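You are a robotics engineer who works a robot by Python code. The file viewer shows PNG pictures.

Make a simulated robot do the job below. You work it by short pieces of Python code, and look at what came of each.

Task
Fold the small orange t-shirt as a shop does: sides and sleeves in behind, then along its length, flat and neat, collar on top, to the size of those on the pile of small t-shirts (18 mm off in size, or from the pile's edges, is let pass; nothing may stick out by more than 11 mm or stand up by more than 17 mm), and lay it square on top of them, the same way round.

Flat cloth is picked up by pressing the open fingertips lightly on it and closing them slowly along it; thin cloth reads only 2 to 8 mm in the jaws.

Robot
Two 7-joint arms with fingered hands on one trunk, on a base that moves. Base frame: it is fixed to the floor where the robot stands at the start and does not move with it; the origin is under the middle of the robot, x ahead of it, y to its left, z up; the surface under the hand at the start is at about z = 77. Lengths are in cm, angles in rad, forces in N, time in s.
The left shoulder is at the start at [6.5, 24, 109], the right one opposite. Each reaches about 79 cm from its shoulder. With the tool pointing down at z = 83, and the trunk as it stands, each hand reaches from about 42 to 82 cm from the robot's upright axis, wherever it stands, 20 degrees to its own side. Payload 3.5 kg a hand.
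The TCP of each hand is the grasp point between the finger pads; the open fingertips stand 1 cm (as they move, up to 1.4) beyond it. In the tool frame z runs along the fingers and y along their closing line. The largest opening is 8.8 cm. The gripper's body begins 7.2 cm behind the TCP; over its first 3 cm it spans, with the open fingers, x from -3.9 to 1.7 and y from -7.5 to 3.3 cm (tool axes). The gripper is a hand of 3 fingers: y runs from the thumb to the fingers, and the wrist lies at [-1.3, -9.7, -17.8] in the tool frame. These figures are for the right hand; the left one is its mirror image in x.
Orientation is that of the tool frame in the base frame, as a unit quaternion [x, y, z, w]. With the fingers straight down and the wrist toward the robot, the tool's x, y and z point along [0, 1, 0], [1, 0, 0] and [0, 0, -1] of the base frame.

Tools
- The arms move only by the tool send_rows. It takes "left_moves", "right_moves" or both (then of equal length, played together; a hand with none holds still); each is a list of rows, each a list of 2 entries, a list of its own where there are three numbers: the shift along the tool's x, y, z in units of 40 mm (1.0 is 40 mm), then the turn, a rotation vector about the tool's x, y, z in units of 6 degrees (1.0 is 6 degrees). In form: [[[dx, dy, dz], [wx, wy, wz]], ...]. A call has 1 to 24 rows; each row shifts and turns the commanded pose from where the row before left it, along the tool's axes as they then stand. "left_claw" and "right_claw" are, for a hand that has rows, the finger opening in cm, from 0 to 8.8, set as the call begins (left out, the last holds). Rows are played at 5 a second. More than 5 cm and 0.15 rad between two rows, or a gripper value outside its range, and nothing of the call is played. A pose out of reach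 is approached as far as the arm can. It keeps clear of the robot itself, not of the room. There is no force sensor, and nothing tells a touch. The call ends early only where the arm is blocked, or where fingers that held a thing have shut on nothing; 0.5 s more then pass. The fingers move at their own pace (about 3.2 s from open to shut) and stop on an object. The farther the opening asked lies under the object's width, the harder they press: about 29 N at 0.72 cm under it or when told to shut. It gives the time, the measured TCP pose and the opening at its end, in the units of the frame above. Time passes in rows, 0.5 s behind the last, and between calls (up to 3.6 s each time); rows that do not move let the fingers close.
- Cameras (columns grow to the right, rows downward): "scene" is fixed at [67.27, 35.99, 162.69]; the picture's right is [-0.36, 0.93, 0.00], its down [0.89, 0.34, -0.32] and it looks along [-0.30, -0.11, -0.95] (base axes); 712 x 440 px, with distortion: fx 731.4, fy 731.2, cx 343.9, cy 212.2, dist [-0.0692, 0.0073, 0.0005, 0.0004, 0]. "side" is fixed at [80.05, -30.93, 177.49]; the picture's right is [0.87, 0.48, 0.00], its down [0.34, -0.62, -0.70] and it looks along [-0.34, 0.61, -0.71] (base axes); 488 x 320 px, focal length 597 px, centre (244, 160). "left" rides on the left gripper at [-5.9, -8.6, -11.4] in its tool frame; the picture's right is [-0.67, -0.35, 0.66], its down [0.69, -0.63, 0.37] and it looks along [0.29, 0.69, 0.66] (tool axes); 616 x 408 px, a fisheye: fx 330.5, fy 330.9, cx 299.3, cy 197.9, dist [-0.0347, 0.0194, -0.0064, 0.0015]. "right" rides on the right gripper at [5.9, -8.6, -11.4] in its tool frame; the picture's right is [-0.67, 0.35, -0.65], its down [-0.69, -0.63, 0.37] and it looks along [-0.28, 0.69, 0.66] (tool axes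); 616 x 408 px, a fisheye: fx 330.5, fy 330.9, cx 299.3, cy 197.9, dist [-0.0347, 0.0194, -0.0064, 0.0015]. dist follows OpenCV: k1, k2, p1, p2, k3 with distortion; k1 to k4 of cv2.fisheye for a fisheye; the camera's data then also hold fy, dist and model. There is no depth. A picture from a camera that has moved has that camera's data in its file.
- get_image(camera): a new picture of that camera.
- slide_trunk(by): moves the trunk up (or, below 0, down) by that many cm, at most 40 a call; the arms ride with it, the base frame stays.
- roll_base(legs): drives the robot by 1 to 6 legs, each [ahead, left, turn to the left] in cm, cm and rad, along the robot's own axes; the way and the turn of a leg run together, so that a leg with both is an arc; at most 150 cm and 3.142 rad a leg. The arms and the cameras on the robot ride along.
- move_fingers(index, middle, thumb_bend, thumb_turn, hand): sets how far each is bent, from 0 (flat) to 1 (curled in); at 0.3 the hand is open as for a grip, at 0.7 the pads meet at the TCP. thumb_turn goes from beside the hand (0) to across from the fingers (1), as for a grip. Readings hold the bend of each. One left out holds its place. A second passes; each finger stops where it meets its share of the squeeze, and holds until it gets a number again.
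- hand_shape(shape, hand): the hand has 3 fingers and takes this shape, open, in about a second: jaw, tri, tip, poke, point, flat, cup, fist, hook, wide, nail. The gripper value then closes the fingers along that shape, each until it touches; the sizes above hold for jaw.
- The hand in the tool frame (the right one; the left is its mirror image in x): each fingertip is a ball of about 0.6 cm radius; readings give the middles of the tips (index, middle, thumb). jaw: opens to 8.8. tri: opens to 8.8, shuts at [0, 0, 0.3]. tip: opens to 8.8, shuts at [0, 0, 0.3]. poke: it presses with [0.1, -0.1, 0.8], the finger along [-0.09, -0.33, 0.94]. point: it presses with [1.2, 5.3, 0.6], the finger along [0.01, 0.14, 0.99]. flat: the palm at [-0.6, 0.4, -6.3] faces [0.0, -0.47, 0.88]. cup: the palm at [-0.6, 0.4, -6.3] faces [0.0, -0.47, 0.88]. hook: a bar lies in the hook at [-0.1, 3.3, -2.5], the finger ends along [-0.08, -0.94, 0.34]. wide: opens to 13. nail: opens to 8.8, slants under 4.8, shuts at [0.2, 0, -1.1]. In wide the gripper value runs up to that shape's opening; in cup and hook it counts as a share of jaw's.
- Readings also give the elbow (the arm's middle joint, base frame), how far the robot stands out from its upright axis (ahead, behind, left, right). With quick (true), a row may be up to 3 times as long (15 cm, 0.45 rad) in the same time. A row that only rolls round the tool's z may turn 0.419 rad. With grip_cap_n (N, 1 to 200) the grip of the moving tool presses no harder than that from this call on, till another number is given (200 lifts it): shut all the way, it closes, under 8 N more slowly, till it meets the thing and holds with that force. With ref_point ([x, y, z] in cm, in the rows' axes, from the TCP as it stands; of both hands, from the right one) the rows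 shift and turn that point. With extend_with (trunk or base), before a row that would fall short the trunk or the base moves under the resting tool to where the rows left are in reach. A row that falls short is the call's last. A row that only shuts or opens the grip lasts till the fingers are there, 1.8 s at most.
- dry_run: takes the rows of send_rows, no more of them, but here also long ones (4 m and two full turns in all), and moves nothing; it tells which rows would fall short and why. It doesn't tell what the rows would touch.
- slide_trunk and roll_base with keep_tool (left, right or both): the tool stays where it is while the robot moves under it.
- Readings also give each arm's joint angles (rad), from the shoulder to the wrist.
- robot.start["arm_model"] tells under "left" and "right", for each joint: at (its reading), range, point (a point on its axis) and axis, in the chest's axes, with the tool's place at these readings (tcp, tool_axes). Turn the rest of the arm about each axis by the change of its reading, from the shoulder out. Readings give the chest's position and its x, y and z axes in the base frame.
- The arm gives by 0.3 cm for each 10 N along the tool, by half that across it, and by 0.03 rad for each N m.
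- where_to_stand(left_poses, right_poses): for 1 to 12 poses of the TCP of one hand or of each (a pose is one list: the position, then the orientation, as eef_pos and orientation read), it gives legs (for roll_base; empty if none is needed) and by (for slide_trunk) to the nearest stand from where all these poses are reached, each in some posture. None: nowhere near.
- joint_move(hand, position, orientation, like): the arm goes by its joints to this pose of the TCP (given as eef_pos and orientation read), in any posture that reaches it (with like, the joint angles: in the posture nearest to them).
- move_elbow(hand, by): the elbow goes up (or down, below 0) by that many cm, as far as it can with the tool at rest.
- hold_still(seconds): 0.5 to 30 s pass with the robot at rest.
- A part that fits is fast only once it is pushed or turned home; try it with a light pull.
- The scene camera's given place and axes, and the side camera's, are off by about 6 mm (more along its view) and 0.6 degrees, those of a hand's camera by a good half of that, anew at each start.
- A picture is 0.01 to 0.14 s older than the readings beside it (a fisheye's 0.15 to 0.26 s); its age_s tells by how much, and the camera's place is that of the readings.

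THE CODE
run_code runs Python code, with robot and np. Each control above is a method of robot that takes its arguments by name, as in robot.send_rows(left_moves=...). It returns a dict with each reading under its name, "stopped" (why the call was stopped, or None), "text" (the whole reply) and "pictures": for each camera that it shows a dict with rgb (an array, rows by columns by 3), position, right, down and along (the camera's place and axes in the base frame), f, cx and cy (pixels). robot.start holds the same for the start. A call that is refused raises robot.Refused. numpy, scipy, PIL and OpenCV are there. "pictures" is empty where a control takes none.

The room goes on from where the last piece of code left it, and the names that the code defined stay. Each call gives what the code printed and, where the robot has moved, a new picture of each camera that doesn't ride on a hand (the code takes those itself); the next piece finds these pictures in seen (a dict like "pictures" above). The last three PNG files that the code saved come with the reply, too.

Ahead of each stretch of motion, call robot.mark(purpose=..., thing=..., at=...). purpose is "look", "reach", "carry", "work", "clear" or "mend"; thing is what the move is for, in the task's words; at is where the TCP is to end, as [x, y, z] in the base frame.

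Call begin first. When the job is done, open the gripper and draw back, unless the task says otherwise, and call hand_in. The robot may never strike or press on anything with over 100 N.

Request:
begin()

```text
The code runs in /workdir/runs/start0.
t: 0.0
left_eef_pos: [37.72, 41.53, 108.12]
left_orientation: [0.708, 0.706, -0.001, 0.001]
left_opening: 8.76
left_shape: jaw
left_bend: [0.3, 0.3, 0.3, 0.97]
left_fingertips: [[-0.49, 4.9, 0.29], [0.84, 5.08, 0.3], [0.06, -4.96, 0.1]]
left_joint angles: [-0.328, 1.559, 1.152, 2.15, 2.206, -1.834, 1.093]
left_elbow: [5.9, 54.2, 111.4]
right_eef_pos: [44.24, 8.84, 109.47]
right_orientation: [0.707, 0.707, -0.001, 0.001]
right_opening: 8.76
right_shape: jaw
right_bend: [0.3, 0.3, 0.3, 0.97]
right_fingertips: [[0.53, 4.84, 0.29], [-0.95, 5.02, 0.3], [-0.01, -5.02, 0.08]]
right_joint angles: [2.471, 0.567, -1.543, 1.733, -2.035, 1.686, -1.96]
right_elbow: [32.0, -21.0, 131.4]
trunk travel left (down, up): [-17.5, 28.0]
robot x, y, heading: [-0.05, 0.15, 0.001]
stands out: [51.0, 23.0, 61.0, 29.0]
chest position: [3.48, 0.21, 109.47]
chest axes: [[0.9782, -0.0004, -0.2076], [0.0, 1.0, -0.0019], [0.2076, 0.0019, 0.9782]]
at 0 s; pictures: scene, side
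```

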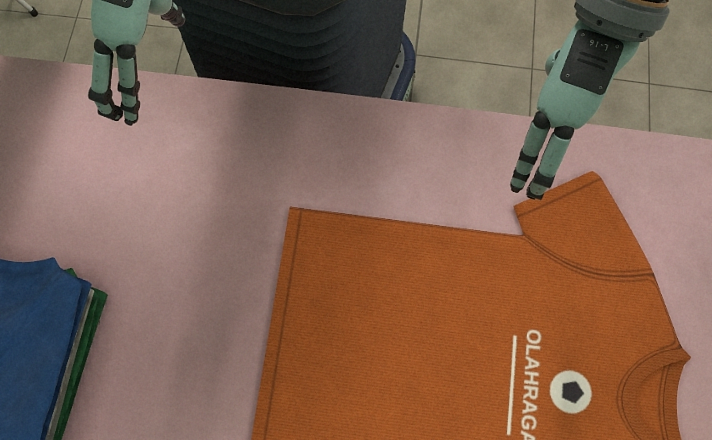

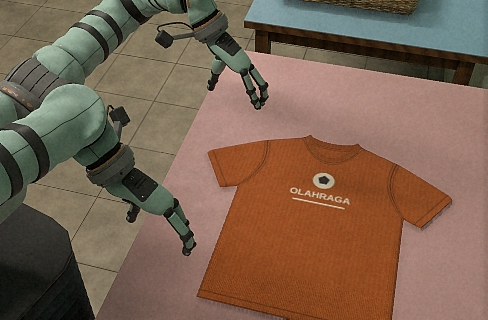

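```python
import numpy as np, cv2, json
from PIL import Image
print(robot.start.keys())
for k,v in robot.start.items():
    if k not in('pictures','text'): print(k, v)
for c,p in robot.start['pictures'].items():
    print(c,{k:v for k,v in p.items() if k!='rgb'})
P={}
for c in ['left','right']:
    r=robot.get_image(camera=c)
    print(r.keys())
    p=r['pictures'][c]; P[c]=p
    print(c,{k:v for k,v in p.items() if k!='rgb'})
    Image.fromarray(p['rgb']).resize((1232,816),Image.LANCZOS).save(f'{c}0.png')
```

```text
dict_keys(['stopped', 'text', 't', 'left_eef_pos', 'left_orientation', 'left_opening', 'left_shape', 'left_bend', 'left_fingertips', 'left_joint angles', 'left_elbow', 'right_eef_pos', 'right_orientation', 'right_opening', 'right_shape', 'right_bend', 'right_fingertips', 'right_joint angles', 'right_elbow', 'trunk travel left (down, up)', 'robot x, y, heading', 'stands out', 'chest position', 'chest axes', 'pictures', 'arm_model'])
stopped None
t 0.0
left_eef_pos [37.72, 41.53, 108.12]
left_orientation [0.708, 0.706, -0.001, 0.001]
left_opening 8.76
left_shape jaw
left_bend [0.3, 0.3, 0.3, 0.97]
left_fingertips [[-0.49, 4.9, 0.29], [0.84, 5.08, 0.3], [0.06, -4.96, 0.1]]
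left_joint angles [-0.328, 1.559, 1.152, 2.15, 2.206, -1.834, 1.093]
left_elbow [5.9, 54.2, 111.4]
right_eef_pos [44.24, 8.84, 109.47]
right_orientation [0.707, 0.707, -0.001, 0.001]
right_opening 8.76
right_shape jaw
right_bend [0.3, 0.3, 0.3, 0.97]
right_fingertips [[0.53, 4.84, 0.29], [-0.95, 5.02, 0.3], [-0.01, -5.02, 0.08]]
right_joint angles [2.471, 0.567, -1.543, 1.733, -2.035, 1.686, -1.96]
right_elbow [32.0, -21.0, 131.4]
trunk travel left (down, up) [-17.5, 28.0]
robot x, y, heading [-0.05, 0.15, 0.001]
stands out [51.0, 23.0, 61.0, 29.0]
chest position [3.48, 0.21, 109.47]
chest axes [[0.9782, -0.0004, -0.2076], [0.0, 1.0, -0.0019], [0.2076, 0.0019, 0.9782]]
arm_model {'left': {'at': [-0.32865, 1.5584, 1.15104, 2.15077, 2.2061, -1.83399, 1.0917], 'range': [[-1.15192, 2.96706], [-0.40143, 2.56563], [-2.56563, 2.56563], [0.03491, 2.51327], [-2.86234, 2.86234], [-2.86234, 2.86234], [-3.00197, 3.00197]], 'point': [[3.68, 17.09, 0.11], [3.03, 23.8, 0.22], [2.13, 32.79, 0.26], [1.95, 53.94, 2.52], [8.35, 51.94, 9.39], [20.21, 42.36, 21.45], [24.37, 42.37, 17.85]], 'axis': [[0.0012, -0.9548, -0.2973], [0.9473, 0.0963, -0.3057], [0.0996, -0.995, -0.005], [0.7409, 0.0775, -0.6671], [-0.6102, 0.4927, -0.6204], [-0.8815, -0.3975, -0.2549], [-0.7562, -0.0009, 0.6543]], 'slides': [False, False, False, False, False, False, False], 'tcp': [33.41, 41.12, 6.09], 'tool_axes': [[0.0011, 1.0, 0.0027], [0.9777, -0.0017, 0.2102], [0.2102, 0.0024, -0.9777]]}, 'right': {'at': [2.47086, 0.56758, -1.542, 1.73276, -2.03436, 1.68651, -1.95948], 'range': [[-1.15192, 2.96706], [-0.40143, 2.56563], [-2.56563, 2.56563], [0.03491, 2.51327], [-2.86234, 2.86234], [-2.86234, 2.86234], [-3.00197, 3.00197]], 'point': [[3.69, -17.51, 0.04], [4.92, -23.2, 3.43], [10.32, -23.48, 10.67], [23.32, -21.28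, 27.37], [25.48, -11.94, 27.83], [26.33, 7.1, 24.01], [30.48, 7.12, 20.41]], 'axis': [[-0.0004, -0.9559, 0.2937], [0.7851, -0.1822, -0.592], [0.5973, -0.0306, 0.8015], [-0.7895, 0.1539, 0.5942], [0.0434, 0.9796, -0.1961], [-0.1469, 0.3305, -0.9323], [0.7559, 0.0024, -0.6547]], 'slides': [False, False, False, False, False, False, False], 'tcp': [39.53, 8.42, 8.66], 'tool_axes': [[-0.001, 1.0, 0.0026], [0.9778, 0.0004, 0.2097], [0.2097, 0.0027, -0.9778]]}}
scene {'position': array([ 67.27,  35.99, 162.69]), 'right': array([-0.3577,  0.9338,  0.    ]), 'down': array([ 0.8859,  0.3393, -0.3163]), 'along': array([-0.2954, -0.1131, -0.9486]), 'f': 731.4, 'cx': 343.9, 'cy': 212.2, 'fy': 731.2, 'dist': array([-0.0692,  0.0073,  0.0005,  0.0004,  0.    ]), 'model': 'radial', 'age_s': 0.094}
right {'position': array([ 35.7 ,  14.68, 120.88]), 'right': array([ 0.3494, -0.6685,  0.6565]), 'down': array([-0.6294, -0.6865, -0.3641]), 'along': array([ 0.6941, -0.286 , -0.6606]), 'f': 330.5, 'cx': 299.3, 'cy': 197.9, 'fy': 330.9, 'dist': array([-0.0347,  0.0194, -0.0064,  0.0015]), 'model': 'fisheye', 'age_s': 0.22}
left {'position': array([ 29.11,  35.68, 119.51]), 'right': array([-0.3498, -0.6708, -0.654 ]), 'down': array([-0.6284,  0.6858, -0.3673]), 'along': array([ 0.6948,  0.2825, -0.6614]), 'f': 330.5, 'cx': 299.3, 'cy': 197.9, 'fy': 330.9, 'dist': array([-0.0347,  0.0194, -0.0064,  0.0015]), 'model': 'fisheye', 'age_s': 0.178}
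side {'position': array([ 80.05, -30.93, 177.49]), 'right': array([0.8748, 0.4845, 0.    ]), 'down': array([ 0.345 , -0.6229, -0.7021]), 'along': array([-0.3402,  0.6142, -0.712 ]), 'f': 597.1, 'cx': 244.0, 'cy': 160.0, 'age_s': 0.071}
dict_keys(['stopped', 'text', 'taken', 'pictures'])
left {'position': array([ 29.11,  35.68, 119.51]), 'right': array([-0.3498, -0.6708, -0.654 ]), 'down': array([-0.6284,  0.6858, -0.3673]), 'along': array([ 0.6948,  0.2825, -0.6614]), 'f': 330.5, 'cx': 299.3, 'cy': 197.9, 'fy': 330.9, 'dist': array([-0.0347,  0.0194, -0.0064,  0.0015]), 'model': 'fisheye', 'age_s': 0.178}
dict_keys(['stopped', 'text', 'taken', 'pictures'])
right {'position': array([ 35.7 ,  14.68, 120.88]), 'right': array([ 0.3494, -0.6685,  0.6565]), 'down': array([-0.6294, -0.6865, -0.3641]), 'along': array([ 0.6941, -0.286 , -0.6606]), 'f': 330.5, 'cx': 299.3, 'cy': 197.9, 'fy': 330.9, 'dist': array([-0.0347,  0.0194, -0.0064,  0.0015]), 'model': 'fisheye', 'age_s': 0.22}
at 0 s; pictures: left0.png, right0.png
```

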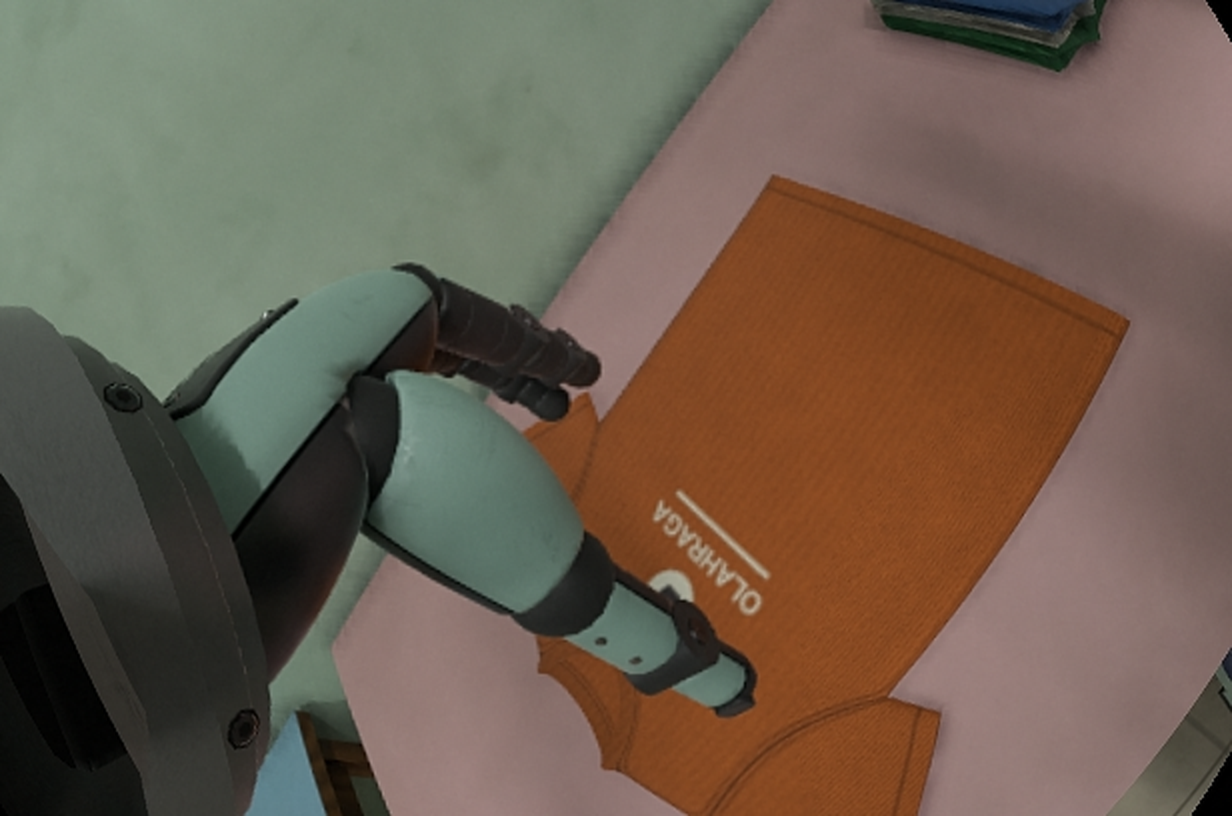

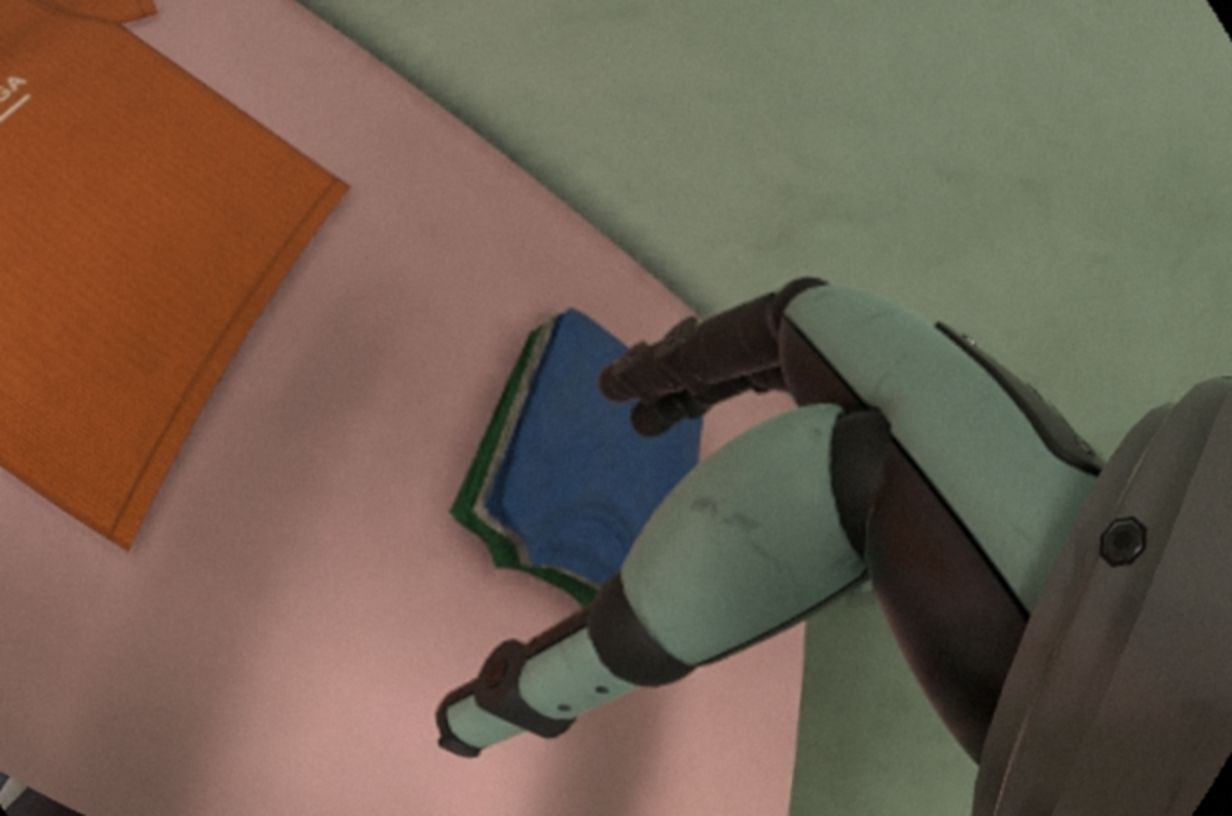

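```python
def project(p, X):
    X=np.asarray(X,float); d=X-p['position']
    x=d@p['right']; y=d@p['down']; z=d@p['along']
    fx=p['f']; fy=p.get('fy',fx); m=p.get('model')
    if m=='fisheye':
        r=np.hypot(x,y); th=np.arctan2(r,z); k=p['dist']
        td=th*(1+k[0]*th**2+k[1]*th**4+k[2]*th**6+k[3]*th**8)
        s=td/np.maximum(r,1e-9); u=x*s; v=y*s
        bad=th>1.4
    else:
        bad=z<=0
        u=x/z; v=y/z
        if m=='radial':
            k1,k2,p1,p2,k3=p['dist']; r2=u*u+v*v; bad=bad|(r2>1.5)
            f=1+k1*r2+k2*r2*r2+k3*r2**3
            u,v=u*f+2*p1*u*v+p2*(r2+2*u*u), v*f+p1*(r2+2*v*v)+2*p2*u*v
    U=fx*u+p['cx']; V=fy*v+p['cy']
    U=np.where(bad,-1e4,U)
    return np.stack([U,V],-1)
def ray(p,uv):
    uv=np.array(uv,float).reshape(-1,1,2)
    K=np.array([[p['f'],0,p['cx']],[0,p.get('fy',p['f']),p['cy']],[0,0,1]])
    m=p.get('model')
    if m=='fisheye': n=cv2.fisheye.undistortPoints(uv,K,np.array(p['dist']))
    elif m=='radial': n=cv2.undistortPoints(uv,K,np.array(p['dist']))
    else: n=cv2.undistortPoints(uv,K,None)
    n=n.reshape(-1,2)
    d=n[:,:1]*p['right']+n[:,1:]*p['down']+p['along']
    return d/np.linalg.norm(d,axis=1,keepdims=True)
def hit(p,uv,z=77.):
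    d=ray(p,uv); t=(z-p['position'][2])/d[:,2]
    return p['position']+d*t[:,None]
def ortho(p,x0=10,x1=110,y0=-60,y1=90,z=77.,s=8,grid=10,name=None):
    # picture: up = +x, left = +y
    xs=x1-(np.arange(int((x1-x0)*s))+.5)/s; ys=y1-(np.arange(int((y1-y0)*s))+.5)/s
    Y,X=np.meshgrid(ys,xs)
    uv=project(p,np.stack([X,Y,np.full_like(X,z)],-1)).astype(np.float32)
    im=cv2.remap(p['rgb'],uv[...,0],uv[...,1],cv2.INTER_CUBIC).copy()
    if grid:
        ov=im.copy()
        for x in np.arange(np.ceil(x0/grid)*grid,x1,grid):
            r=int((x1-x)*s); cv2.line(ov,(0,r),(im.shape[1],r),(255,255,255),1); cv2.putText(im,f'{x:g}',(2,r-2),0,.45,(255,255,0),1);cv2.putText(ov,f'{x:g}',(2,r-2),0,.45,(255,255,0),1)
        for y in np.arange(np.ceil(y0/grid)*grid,y1,grid):
            c=int((y1-y)*s); cv2.line(ov,(c,0),(c,im.shape[0]),(255,255,255),1); cv2.putText(im,f'{y:g}',(c+2,12),0,.45,(255,255,0),1);cv2.putText(ov,f'{y:g}',(c+2,12),0,.45,(255,255,0),1)
        im=cv2.addWeighted(im,.7,ov,.3,0)
    if name: Image.fromarray(im).save(name)
    return im
S0=dict(robot.start['pictures'])
a=ortho(S0['scene'],s=6);b=ortho(S0['side'],s=6);c=ortho(P['left'],s=6);d=ortho(P['right'],s=6)
Image.fromarray(np.vstack([np.hstack([a,b]),np.hstack([c,d])])).save('o.png')
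Image.fromarray(S0['scene']['rgb']).resize((1424,880),Image.LANCZOS).save('a.png')
Image.fromarray(S0['side']['rgb']).resize((1464,960),Image.LANCZOS).save('b.png')
```

```text
at 0 s; pictures: o.png, a.png, b.png
```

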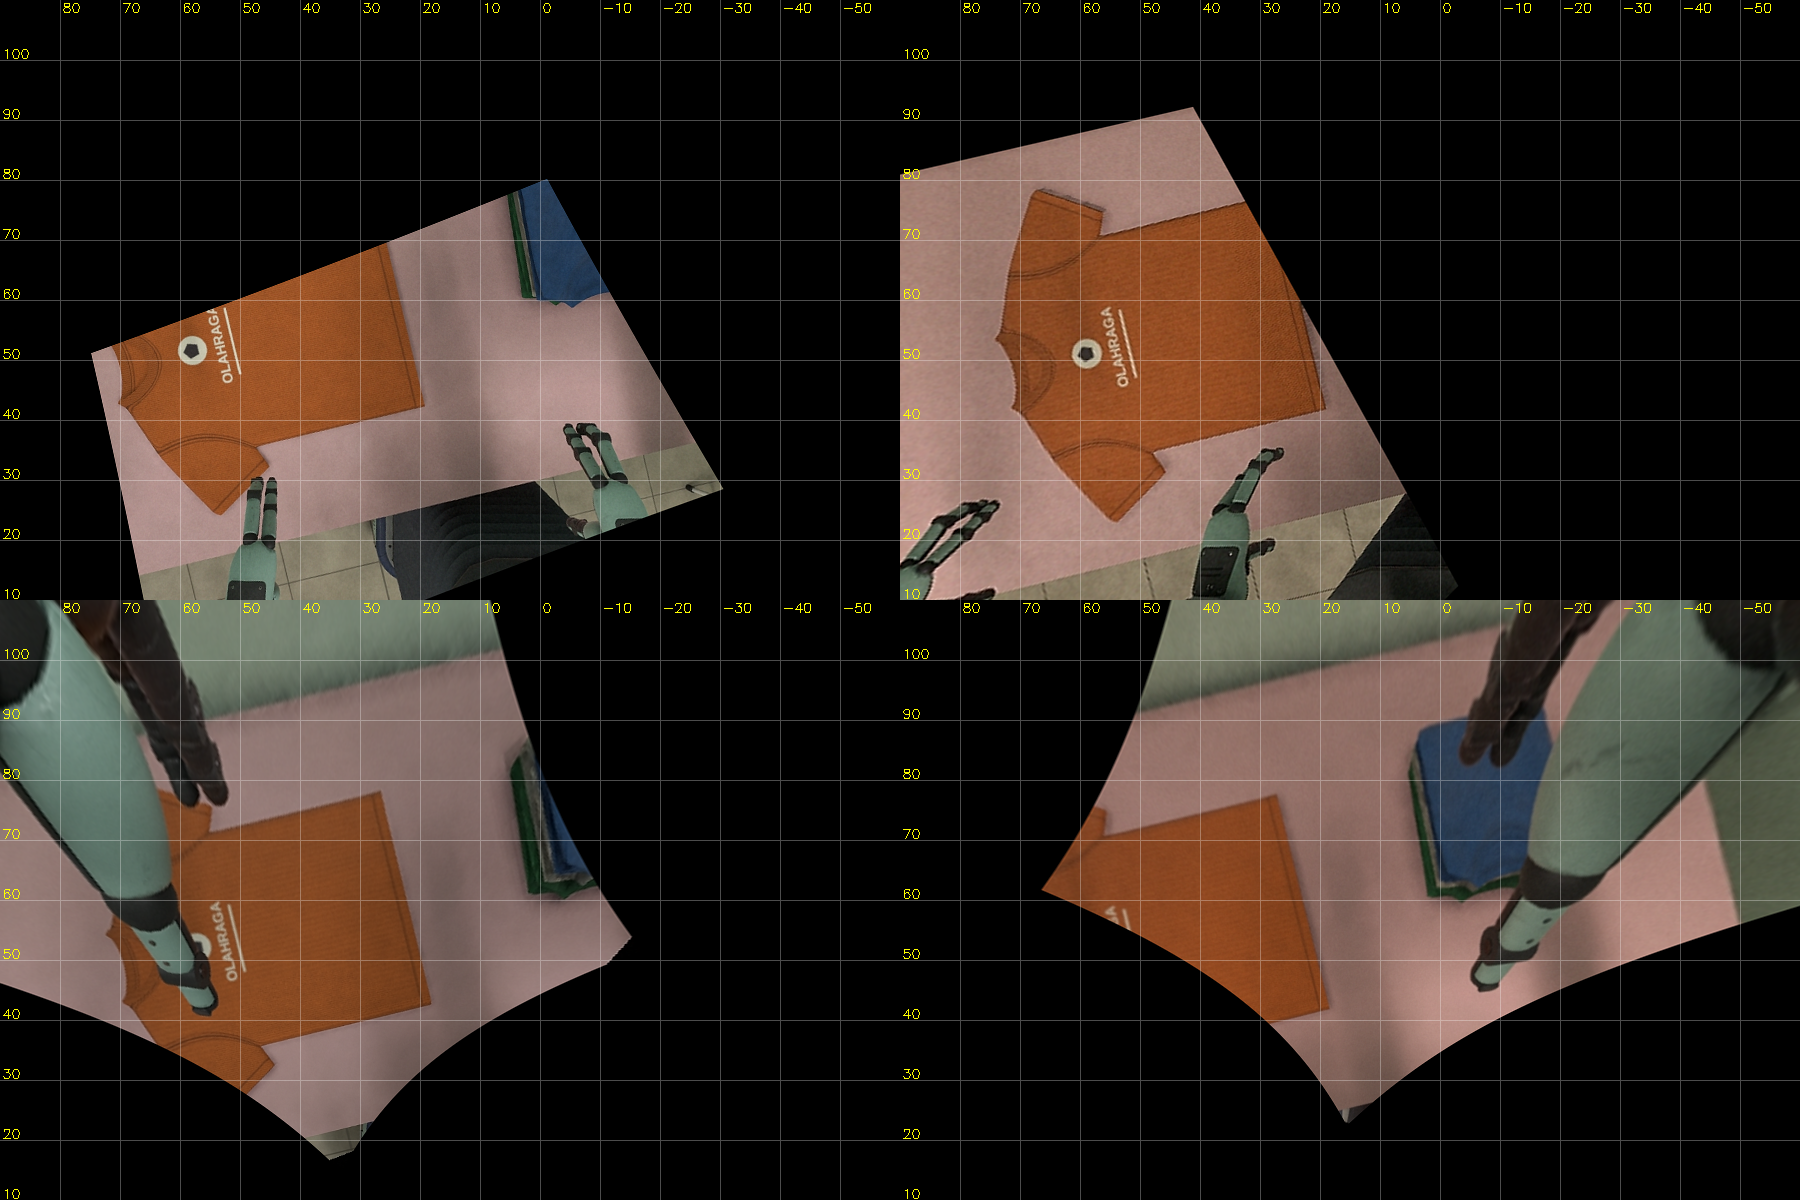

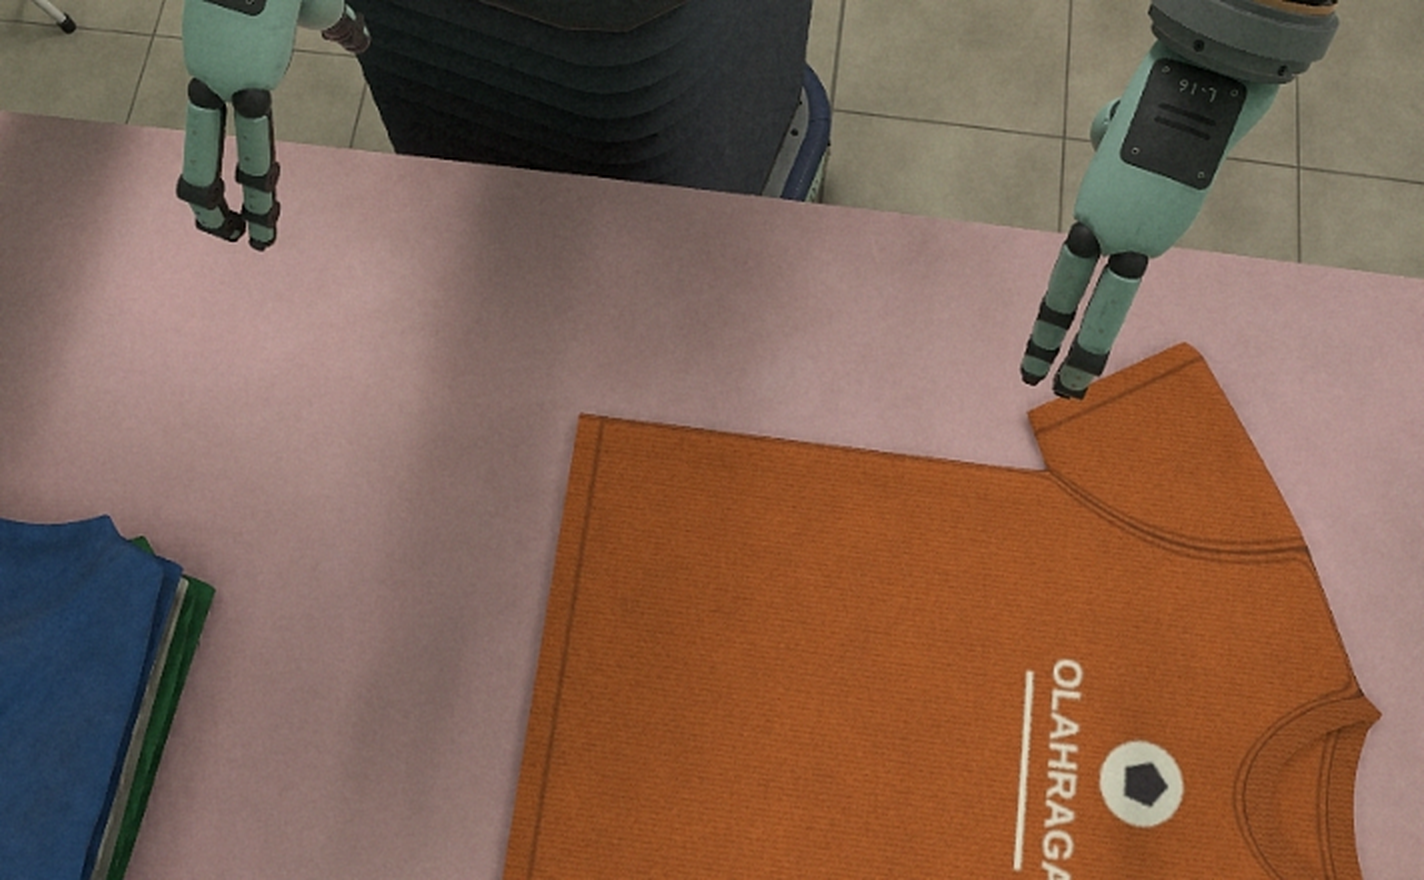

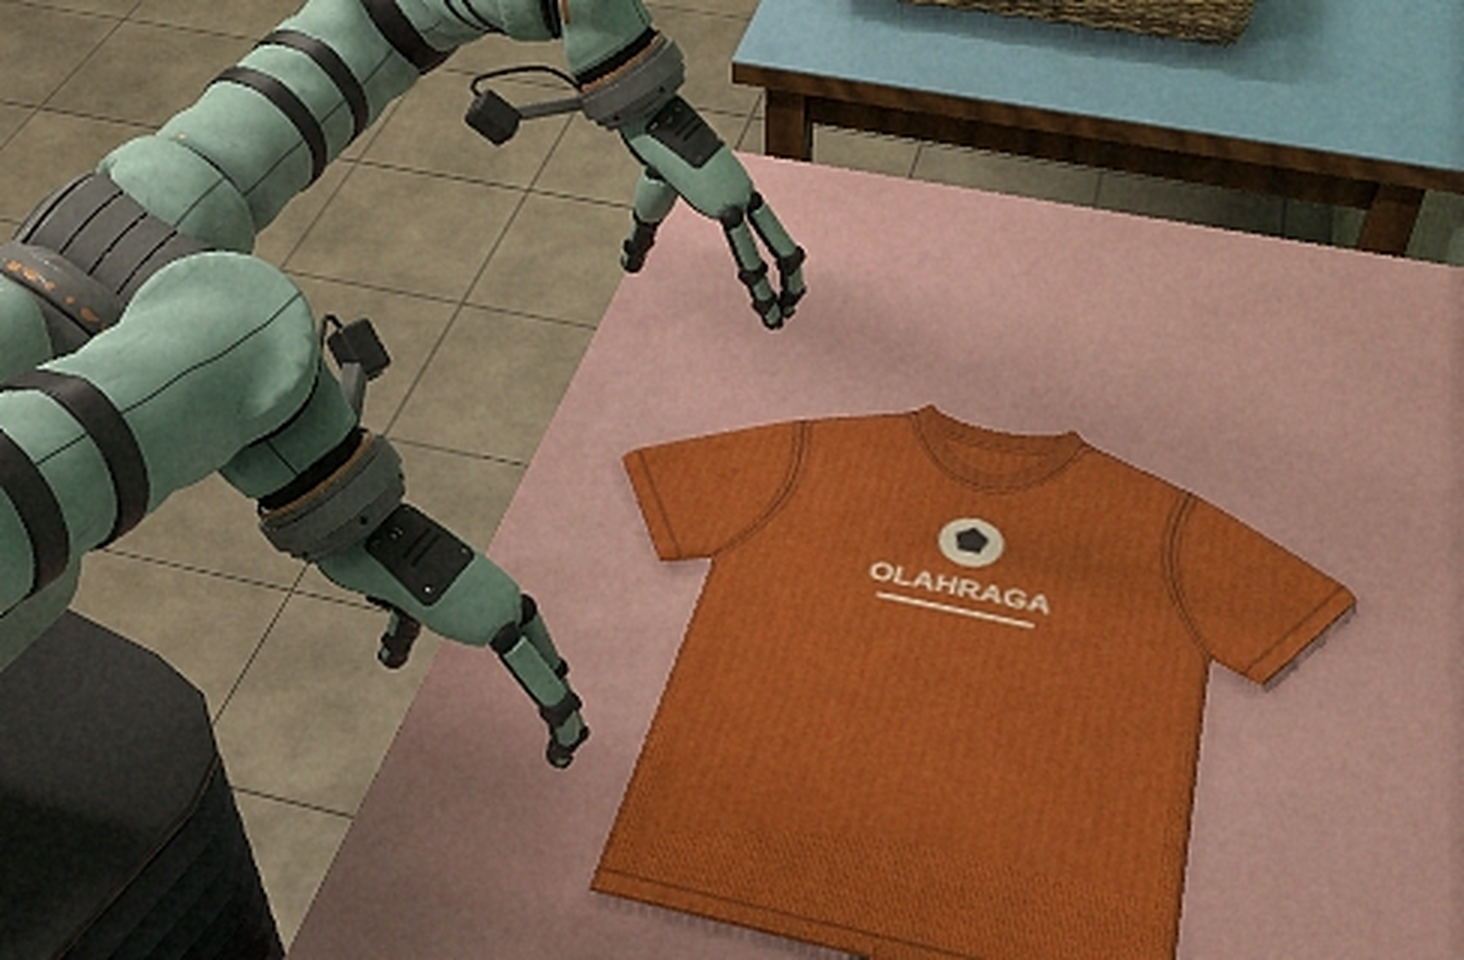

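```python
def crop(p,x0,y0,x1,y1,s=5,name=None,step=20,gain=1.0):
    im=p['rgb'][y0:y1,x0:x1].astype(float)*gain
    im=cv2.resize(np.clip(im,0,255).astype(np.uint8),None,fx=s,fy=s,interpolation=cv2.INTER_CUBIC)
    if step:
        for x in range((x0//step+1)*step,x1,step):
            c=int((x-x0+.5)*s); cv2.line(im,(c,0),(c,8),(255,255,0),1); cv2.putText(im,str(x),(c+2,20),0,.4,(255,255,0),1)
        for y in range((y0//step+1)*step,y1,step):
            r=int((y-y0+.5)*s); cv2.line(im,(0,r),(8,r),(255,255,0),1); cv2.putText(im,str(y),(10,r+4),0,.4,(255,255,0),1)
    if name: Image.fromarray(im).save(name)
    return im
crop(P['right'],210,135,390,320,6,'a.png',gain=1.8)
crop(S0['scene'],0,240,130,440,6,'b.png',gain=1.6)
crop(P['left'],420,0,570,60,8,'c.png',gain=1.8)
```

```text
at 0 s; pictures: a.png, b.png, c.png
```

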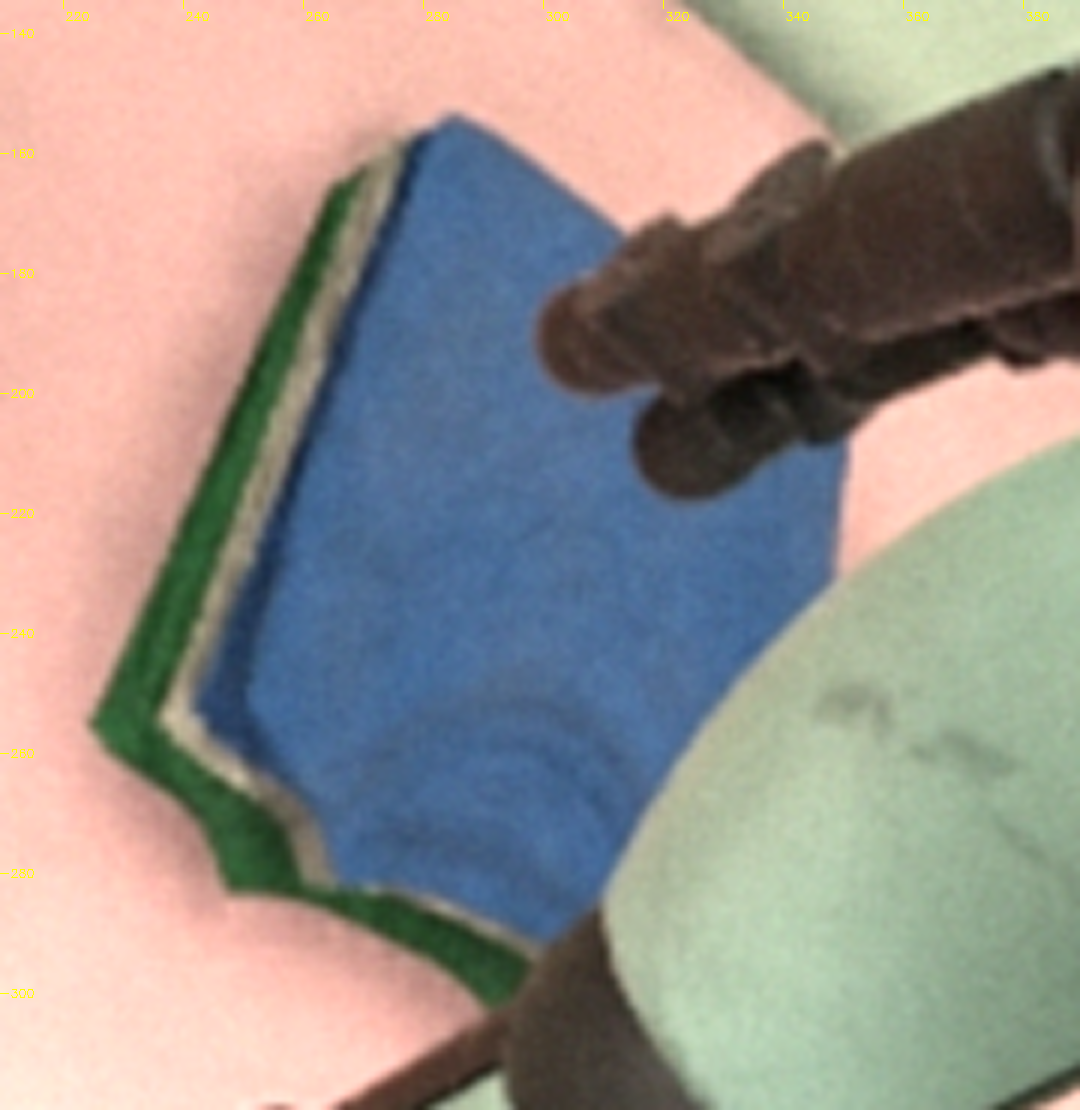

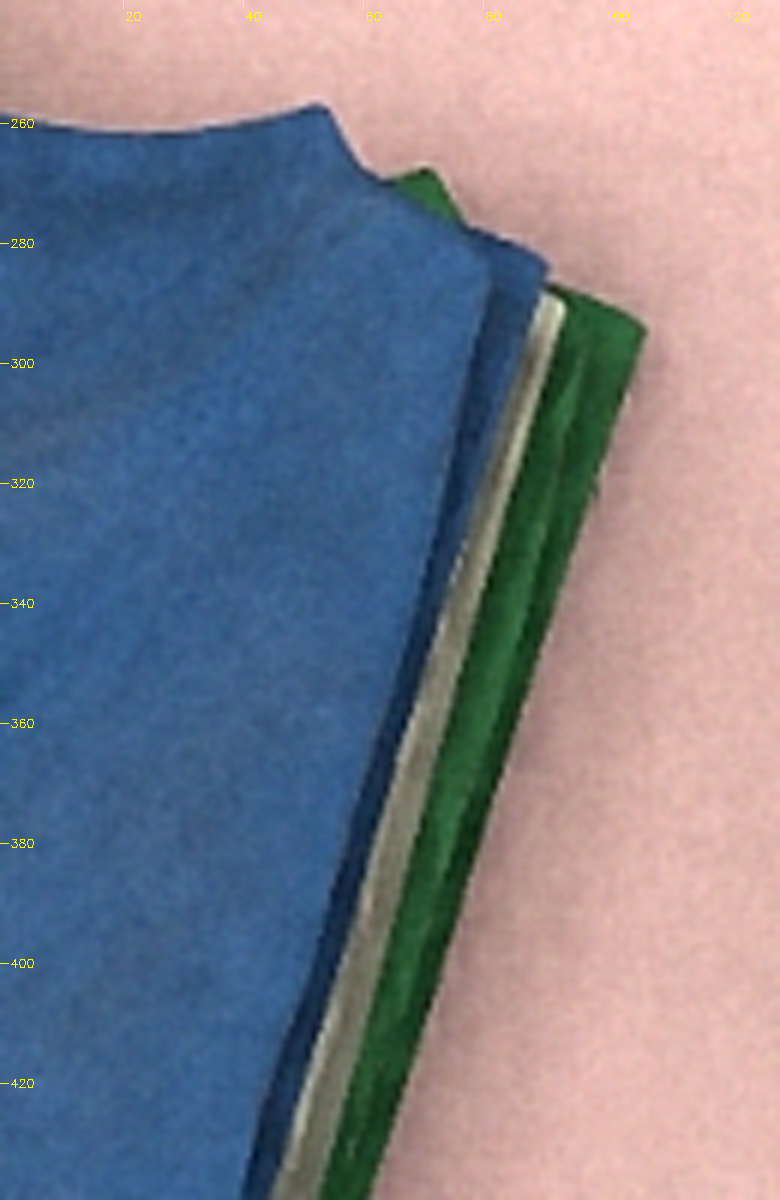

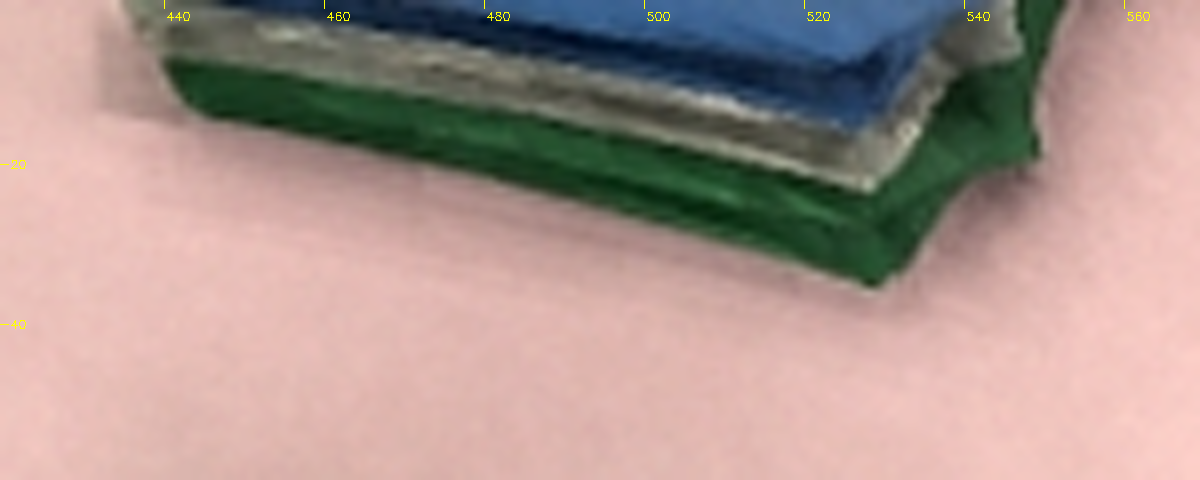

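```python
def omask(rgb):
    f=cv2.GaussianBlur(rgb.astype(np.float32),(0,0),0.6)
    r,g,b=f[...,0],f[...,1],f[...,2]
    return ((g-b)/(r+1e-3)>0.12)&((r-g)/(r+1e-3)>0.3)&(r>40)
C0={'scene':S0['scene'],'side':S0['side'],'left':P['left'],'right':P['right']}
for c,p in C0.items():
    m=omask(p['rgb']).astype(np.uint8)
    cs,_=cv2.findContours(m,cv2.RETR_EXTERNAL,cv2.CHAIN_APPROX_NONE)
    k=max(cs,key=cv2.contourArea)
    ap=cv2.approxPolyDP(k,1.5,True)[:,0]
    print(c)
    for q in ap: print('  ',q,np.round(hit(p,q)[0,:2],1))
```

```text
scene
   [690 356] [42.7 70.2]
   [678 342] [41.6 68.5]
   [655 278] [34.9 64. ]
   [642 250] [32.1 61.7]
   [604 183] [25.2 55. ]
   [592 171] [24.2 53.2]
   [546 191] [28.9 48.4]
   [540 198] [30.1 48. ]
   [529 197] [30.4 46.6]
   [529 199] [30.7 46.7]
   [516 204] [31.9 45.4]
   [514 210] [32.8 45.4]
   [523 233] [35.2 47.3]
   [521 235] [35.6 47.1]
   [290 207] [42.3 19.3]
   [251 439] [69.5 25.6]
   [523 439] [58.6 54.3]
   [520 433] [58.1 53.8]
   [522 429] [57.6 53.9]
   [534 435] [57.7 55.4]
   [536 439] [58.1 55.7]
   [680 439] [52.3 71.3]
   [676 416] [50.  70.3]
   [676 391] [47.2 69.6]
   [682 367] [44.3 69.6]
side
   [207 152] [23.  53.8]
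   [219 185] [30.9 46. ]
   [236 185] [34.3 47.9]
   [237 188] [35.  47.2]
   [197 296] [42.  19.1]
   [286 319] [59.2 23. ]
   [391 319] [76.4 32.5]
   [402 222] [70.7 55.8]
   [405 220] [71.1 56.7]
   [421 228] [74.8 56.2]
   [451 201] [78.3 66.8]
   [448 195] [77.2 68.2]
   [399 165] [64.6 71.9]
   [365 150] [55.8 72.8]
   [358 144] [53.6 73.9]
   [331 144] [47.9 70.8]
   [308 135] [41.6 71. ]
   [301 138] [40.6 69.2]
   [255 141] [31.2 62.8]
   [213 149] [23.7 55.4]
left
   [386  88] [77.9 26.8]
   [304 206] [71.3 53.8]
   [299 210] [71.5 55.1]
   [292 196] [75.7 55. ]
   [284 201] [76.3 57.1]
   [284 204] [75.7 57.4]
   [278 210] [75.8 59.3]
   [270 210] [77.6 61. ]
   [262 215] [78.3 63.3]
   [282 242] [68.6 61.5]
   [291 258] [64.2 61.1]
   [293 266] [62.5 61.4]
   [301 272] [60.3 60.4]
   [310 285] [57.  59.9]
   [321 292] [54.5 58.6]
   [327 286] [54.7 57.1]
   [334 283] [54.3 55.8]
   [341 285] [53.1 54.8]
   [347 293] [51.3 54.6]
   [346 303] [50.1 55.5]
   [357 318] [46.9 55.1]
   [371 328] [44.2 53.9]
   [377 336] [42.7 53.7]
   [376 352] [40.7 55. ]
   [366 358] [40.8 56.9]
   [360 358] [41.3 57.7]
   [334 344] [45.6 60.6]
   [328 347] [45.8 61.8]
   [320 346] [46.8 63.1]
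   [309 335] [49.5 64.1]
   [280 319] [55.5 68.5]
   [268 319] [57.2 71.1]
   [270 324] [56. 71.]
   [269 335] [54.3 72.2]
   [278 339] [52.5 70.5]
   [291 354] [48.6 69.1]
   [298 367] [45.8 68.7]
   [302 384] [42.8 69.3]
   [312 386] [41.6 67.6]
   [343 407] [36. 64.]
   [458 407] [27.6 48.9]
   [468 369] [31.2 45.3]
   [469 356] [32.6 44.3]
   [445 349] [35.3 46.4]
   [444 346] [35.7 46.3]
   [473 311] [37.1 40.7]
   [516 250] [39.3 31.7]
   [548 195] [41.3 23.5]
   [564 160] [42.7 18.1]
   [534 144] [47.8 19.2]
   [477 119] [57.8 21.6]
   [432 102] [66.9 23.8]
right
   [0 0] [61.7 66.3]
   [ 0 44] [56.6 55. ]
   [ 4 43] [57.4 54.8]
   [ 4 38] [57.9 55.9]
   [12 40] [58.9 54.5]
   [ 0 50] [56.  53.7]
   [ 0 56] [55.4 52.5]
   [10 48] [57.7 53. ]
   [15 48] [58.5 52.4]
   [ 0 61] [54.9 51.4]
   [  0 233] [39.3 28.4]
   [ 45 264] [41.1 21.2]
   [ 64 274] [42.  18.5]
   [ 89 224] [49.5 20.3]
   [119 173] [58.3 22.5]
   [174  93] [77.4 27.3]
   [62 13] [70.8 55.5]
   [64 10] [71.6 56.1]
   [78  6] [74.9 55.7]
   [76  0] [75.6 57.6]
at 0 s; pictures: none, as the robot has not moved
```

```python
LM={'hemN':(42.2,19.0),'hemF':(77.5,27),'pitN':(35.4,47),'pitF':(71,55.8),'slLoN':(32.2,45.2),'slLoF':(75,56),'slHiN':(24,53.5),'slHiF':(78.3,67.5),'colN':(42.5,70.3),'colF':(53.8,73.5),'lineN':(47.6,50),'lineF':(58.5,52.6),'ball':(51.6,58.2)}
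def sheet(cams,pts,name,R=12,s=7):
    rows=[]
    for c,p in cams.items():
        tiles=[]
        for n,q in pts.items():
            X=list(q)+[77.1] if len(q)==2 else q
            u,v=project(p,np.array(X)); H,W=p['rgb'].shape[:2]
            if not(0<=u<W and 0<=v<H): continue
            u=int(round(float(u)));v=int(round(float(v)))
            pad=cv2.copyMakeBorder(p['rgb'],R,R,R,R,cv2.BORDER_CONSTANT)
            t=cv2.resize(np.clip(pad[v:v+2*R+1,u:u+2*R+1]*1.4,0,255).astype(np.uint8),None,fx=s,fy=s,interpolation=cv2.INTER_CUBIC)
            m=int((R+.5)*s)
            for k in range(-10,11,5):
                for l in range(-10,11,5): cv2.circle(t,(m+k*s,m+l*s),1 if (k or l) else 2,(0,255,255),-1)
            cv2.putText(t,f'{c[:2]} {n} {u},{v}',(2,12),0,.45,(0,0,255),1)
            tiles.append(t)
        rows+=tiles
    n=9
    while len(rows)%n: rows.append(np.zeros_like(rows[0]))
    Image.fromarray(np.vstack([np.hstack(rows[i:i+n]) for i in range(0,len(rows),n)])).save(name)
sheet(C0,LM,'a.png')
```

```text
at 0 s; pictures: a.png
```

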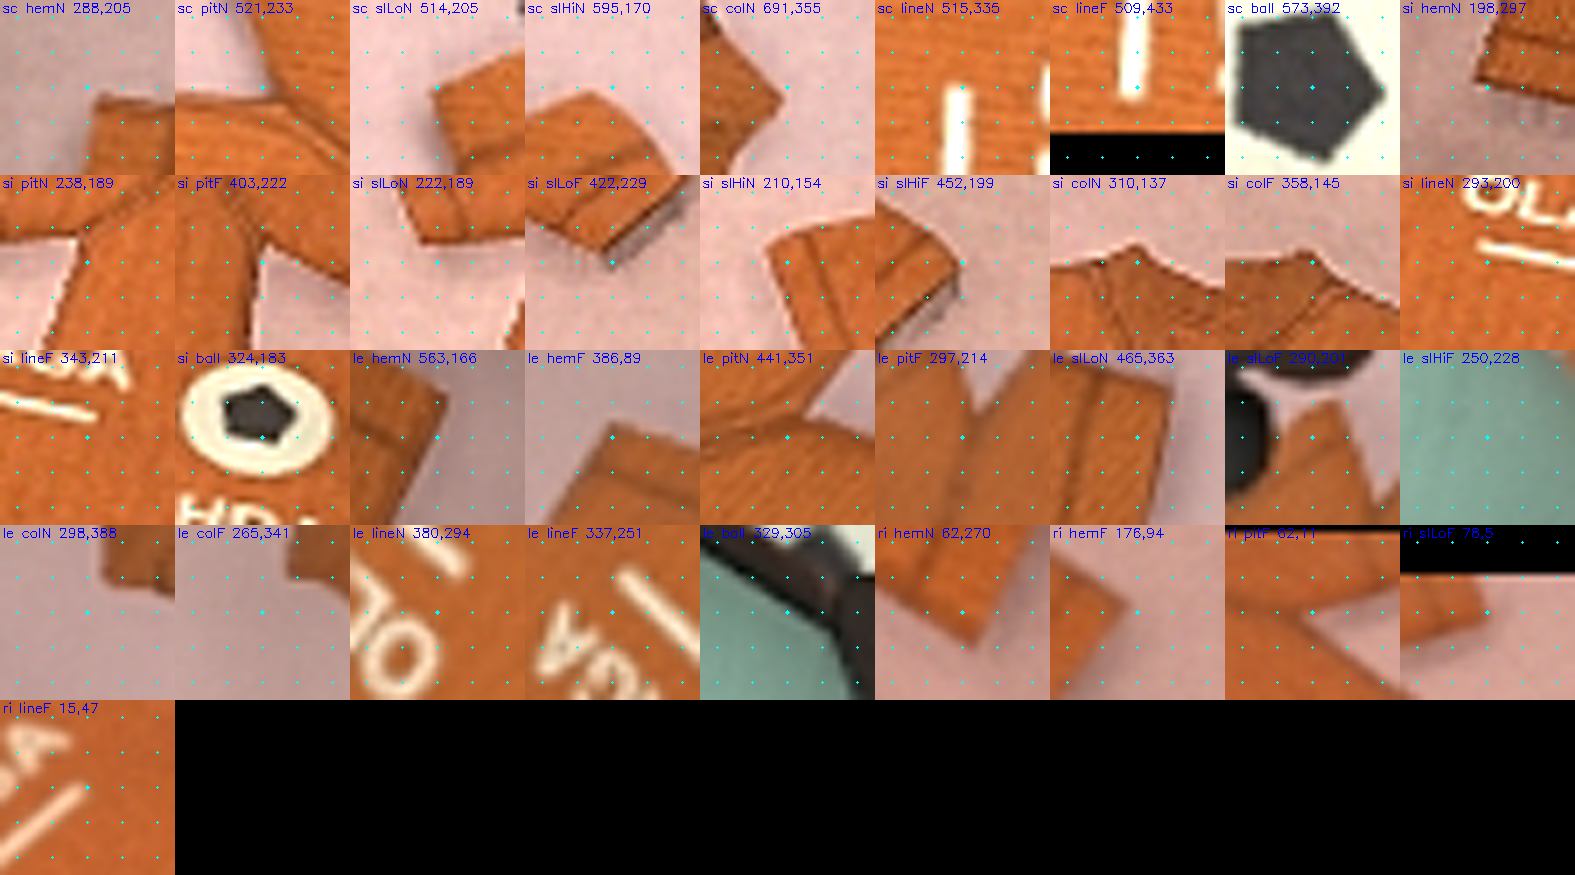

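```python
from scipy.optimize import least_squares
from scipy.spatial.transform import Rotation as Rot
OBS0={'scene':dict(hemN=(289.4,206.1),pitN=(523.5,234.5),slLoN=(512.9,205.5),slHiN=(592.2,170.5),colN=(690.5,356.6),lineN=(514.4,334.9),lineF=(508.2,434.6),ball=(571.5,391.6),
   Pbc=(52.8,256.7),Pgc=(70.8,267.5),Pgs=(107.3,294.5),Pbs=(80.8,283.2),Pbl=(90.8,283.8)),
'side':dict(hemN=(196.2,296.1),pitN=(236.6,185.5),pitF=(403.1,219.5),slLoN=(219.6,186.4),slLoF=(420.6,227.8),slHiN=(206.9,151.8),slHiF=(451.4,199.8),colN=(310.1,134.2),colF=(357.4,143.1),lineN=(291.8,197.6),lineF=(344.2,208.1),ball=(323.4,179.6)),
'left':dict(hemN=(564.6,160.8),hemF=(385.8,86.6),pitN=(443.4,347.8),pitF=(298.9,210.8),slLoN=(469.9,355.8),slLoF=(293.4,195.4),colN=(300.1,383.9),colF=(268.5,335.9),lineN=(383.8,288.4),lineF=(338.4,245.4),
   Pgs=(529.3,35.8),Pgc=(549.5,19.3),Pbl=(527,16),Pbs=(525.8,7.3)),
'right':dict(hemN=(64.1,275.2),hemF=(175.1,92.8),pitF=(60.2,11.4),slLoF=(78.1,6.4),lineF=(14.6,47.1),Pgs=(224.5,255.3),Pgc=(247.5,282.8),Pbc=(265.3,281.2),Pbs=(250.8,252))}
def adj(p,d):
    q=dict(p); R=Rot.from_rotvec(d[3:]).as_matrix()
    q['position']=p['position']+d[:3]
    for k in('right','down','along'): q[k]=R@p[k]
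    return q
names=sorted({n for o in OBS0.values() for n in o})
cn=list(C0)
X0=np.array([list(LM[n])+[77.2] if n in LM else [60,0,79] for n in names],float)
def res(x):
    D=x[:24].reshape(4,6); X=x[25:].reshape(-1,3); z=x[24]; r=[]
    for i,c in enumerate(cn):
        s=1 if i<2 else .55
        r+=list(D[i,:3]/(.4*s))+list(D[i,3:]/(np.radians(.4)*s))
        q=adj(C0[c],D[i])
        for n,uv in OBS0[c].items():
            r+=list((project(q,X[names.index(n)])-uv)/(1.2 if n[0]=='P' else .5))
    for j,n in enumerate(names):
        if n[0]!='P': r.append((X[j,2]-z)/.15)
    return np.array(r)
sol=least_squares(res,np.r_[np.zeros(24),77.2,X0.ravel()])
x=sol.x; cov=np.linalg.inv(sol.jac.T@sol.jac)
print('cost',sol.cost,len(sol.fun)-len(x),'z',x[24],np.sqrt(cov[24,24]))
DD=dict(zip(cn,x[:24].reshape(4,6)));
for c in cn: print(c,np.round(DD[c][:3],2),np.round(np.degrees(DD[c][3:]),2))
XL=dict(zip(names,x[25:].reshape(-1,3)))
th=np.radians(13.3); U=np.array([np.cos(th),np.sin(th),0]);V=np.array([-np.sin(th),np.cos(th),0])
for n in names: print(n,np.round(XL[n],2),np.round([XL[n]@U,XL[n]@V],2))
```

```text
cost 12.877452582701999 54 z 77.16434180068553 0.32684795498833313
scene [ 0.29 -0.33  0.68] [-0.23  0.13  0.33]
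side [-0.18  0.22 -0.44] [-0.36 -0.17  0.03]
left [-0.32  0.06  0.16] [-0.01  0.14  0.09]
right [ 0.28 -0.02 -0.23] [-0.17 -0.05 -0.23]
Pbc [59.41 -4.29 81.64] [ 56.83 -17.84]
Pbl [60.61  1.24 81.23] [ 59.27 -12.74]
Pbs [61.06  0.51 82.39] [ 59.54 -13.55]
Pgc [59.41 -3.54 77.59] [ 57.   -17.11]
Pgs [60.71  1.98 77.14] [ 59.54 -12.04]
ball [51.45 57.41 77.21] [63.27 44.03]
colF [53.73 72.44 77.12] [68.95 58.13]
colN [42.51 69.67 77.19] [57.4  58.02]
hemF [77.62 26.74 77.2 ] [81.69  8.16]
hemN [42.22 18.18 77.03] [45.27  7.98]
lineF [58.68 51.94 77.21] [69.06 37.05]
lineN [47.52 49.21 77.18] [57.56 36.96]
pitF [70.84 55.3  77.12] [81.67 37.52]
pitN [35.16 46.59 77.09] [44.94 37.25]
slHiF [78.37 65.61 77.16] [91.36 45.82]
slHiN [23.79 52.38 77.14] [35.2 45.5]
slLoF [74.83 54.75 77.22] [85.42 36.07]
slLoN [32.09 44.24 77.25] [41.41 35.68]
at 0 s; pictures: none, as the robot has not moved
```

```python
th=np.radians(13.5); U=np.array([np.cos(th),np.sin(th),0]);V=np.array([-np.sin(th),np.cos(th),0]);Z=np.array([0,0,1.])
def W(u,v,z): return u*U+v*V+z*Z
def T(X): X=np.asarray(X,float); return np.stack([X@U,X@V,X@Z],-1)
# corrections: fixed cams in base axes, hand cams in camera axes
HC={}
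for c in('left','right'):
    B=np.array([C0[c][k] for k in('right','down','along')])
    HC[c]=np.r_[B@DD[c][:3],B@DD[c][3:]]
def cal(c,p):
    if c in('scene','side'): return adj(p,DD[c])
    B=np.array([p[k] for k in('right','down','along')])
    return adj(p,np.r_[B.T@HC[c][:3],B.T@HC[c][3:]])
def orthoT(p,u0=25,u1=100,v0=-45,v1=70,z=77.2,s=8,grid=5,name=None,gain=1.3):
    us=u1-(np.arange(int((u1-u0)*s))+.5)/s; vs=v1-(np.arange(int((v1-v0)*s))+.5)/s
    Vv,Uu=np.meshgrid(vs,us)
    uv=project(p,Uu[...,None]*U+Vv[...,None]*V+z*Z).astype(np.float32)
    im=np.clip(cv2.remap(p['rgb'],uv[...,0],uv[...,1],cv2.INTER_CUBIC)*gain,0,255).astype(np.uint8)
    if grid:
        ov=im.copy()
        for x in np.arange(np.ceil(u0/grid)*grid,u1,grid):
            r=int((u1-x)*s); cv2.line(ov,(0,r),(im.shape[1],r),(255,255,255),1)
        for y in np.arange(np.ceil(v0/grid)*grid,v1,grid):
            c=int((v1-y)*s); cv2.line(ov,(c,0),(c,im.shape[0]),(255,255,255),1)
        im=cv2.addWeighted(im,.78,ov,.22,0)
        for x in np.arange(np.ceil(u0/grid)*grid,u1,grid): cv2.putText(im,f'{x:g}',(2,int((u1-x)*s)-2),0,.42,(255,255,0),1)
        for y in np.arange(np.ceil(v0/grid)*grid,v1,grid): cv2.putText(im,f'{y:g}',(int((v1-y)*s)+2,12),0,.42,(255,255,0),1)
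    if name: Image.fromarray(im).save(name)
    return im
K0={c:cal(c,p) for c,p in C0.items()}
a=orthoT(K0['right'],50,92,-40,-5,z=82.3,s=22,gain=1.8);b=orthoT(K0['scene'],50,92,-40,-5,z=82.3,s=22,gain=1.6)
Image.fromarray(np.hstack([a,b])).save('a.png')
orthoT(K0['side'],28,98,0,65,s=14,name='b.png')
for n in names: print(n,np.round(T(XL[n]),2))
```

```text
Pbc [ 56.76 -18.04  81.64]
Pbl [ 59.23 -12.95  81.23]
Pbs [ 59.49 -13.76  82.39]
Pgc [ 56.94 -17.31  77.59]
Pgs [ 59.49 -12.25  77.14]
ball [63.43 43.81 77.21]
colF [69.15 57.89 77.12]
colN [57.6  57.82 77.19]
hemF [81.72  7.88 77.2 ]
hemN [45.3   7.83 77.03]
lineF [69.19 36.81 77.21]
lineN [57.69 36.76 77.18]
pitF [81.8  37.24 77.12]
pitN [45.07 37.09 77.09]
slHiF [91.52 45.5  77.16]
slHiN [35.36 45.38 77.14]
slLoF [85.54 35.77 77.22]
slLoN [41.53 35.53 77.25]
at 0 s; pictures: a.png, b.png
```

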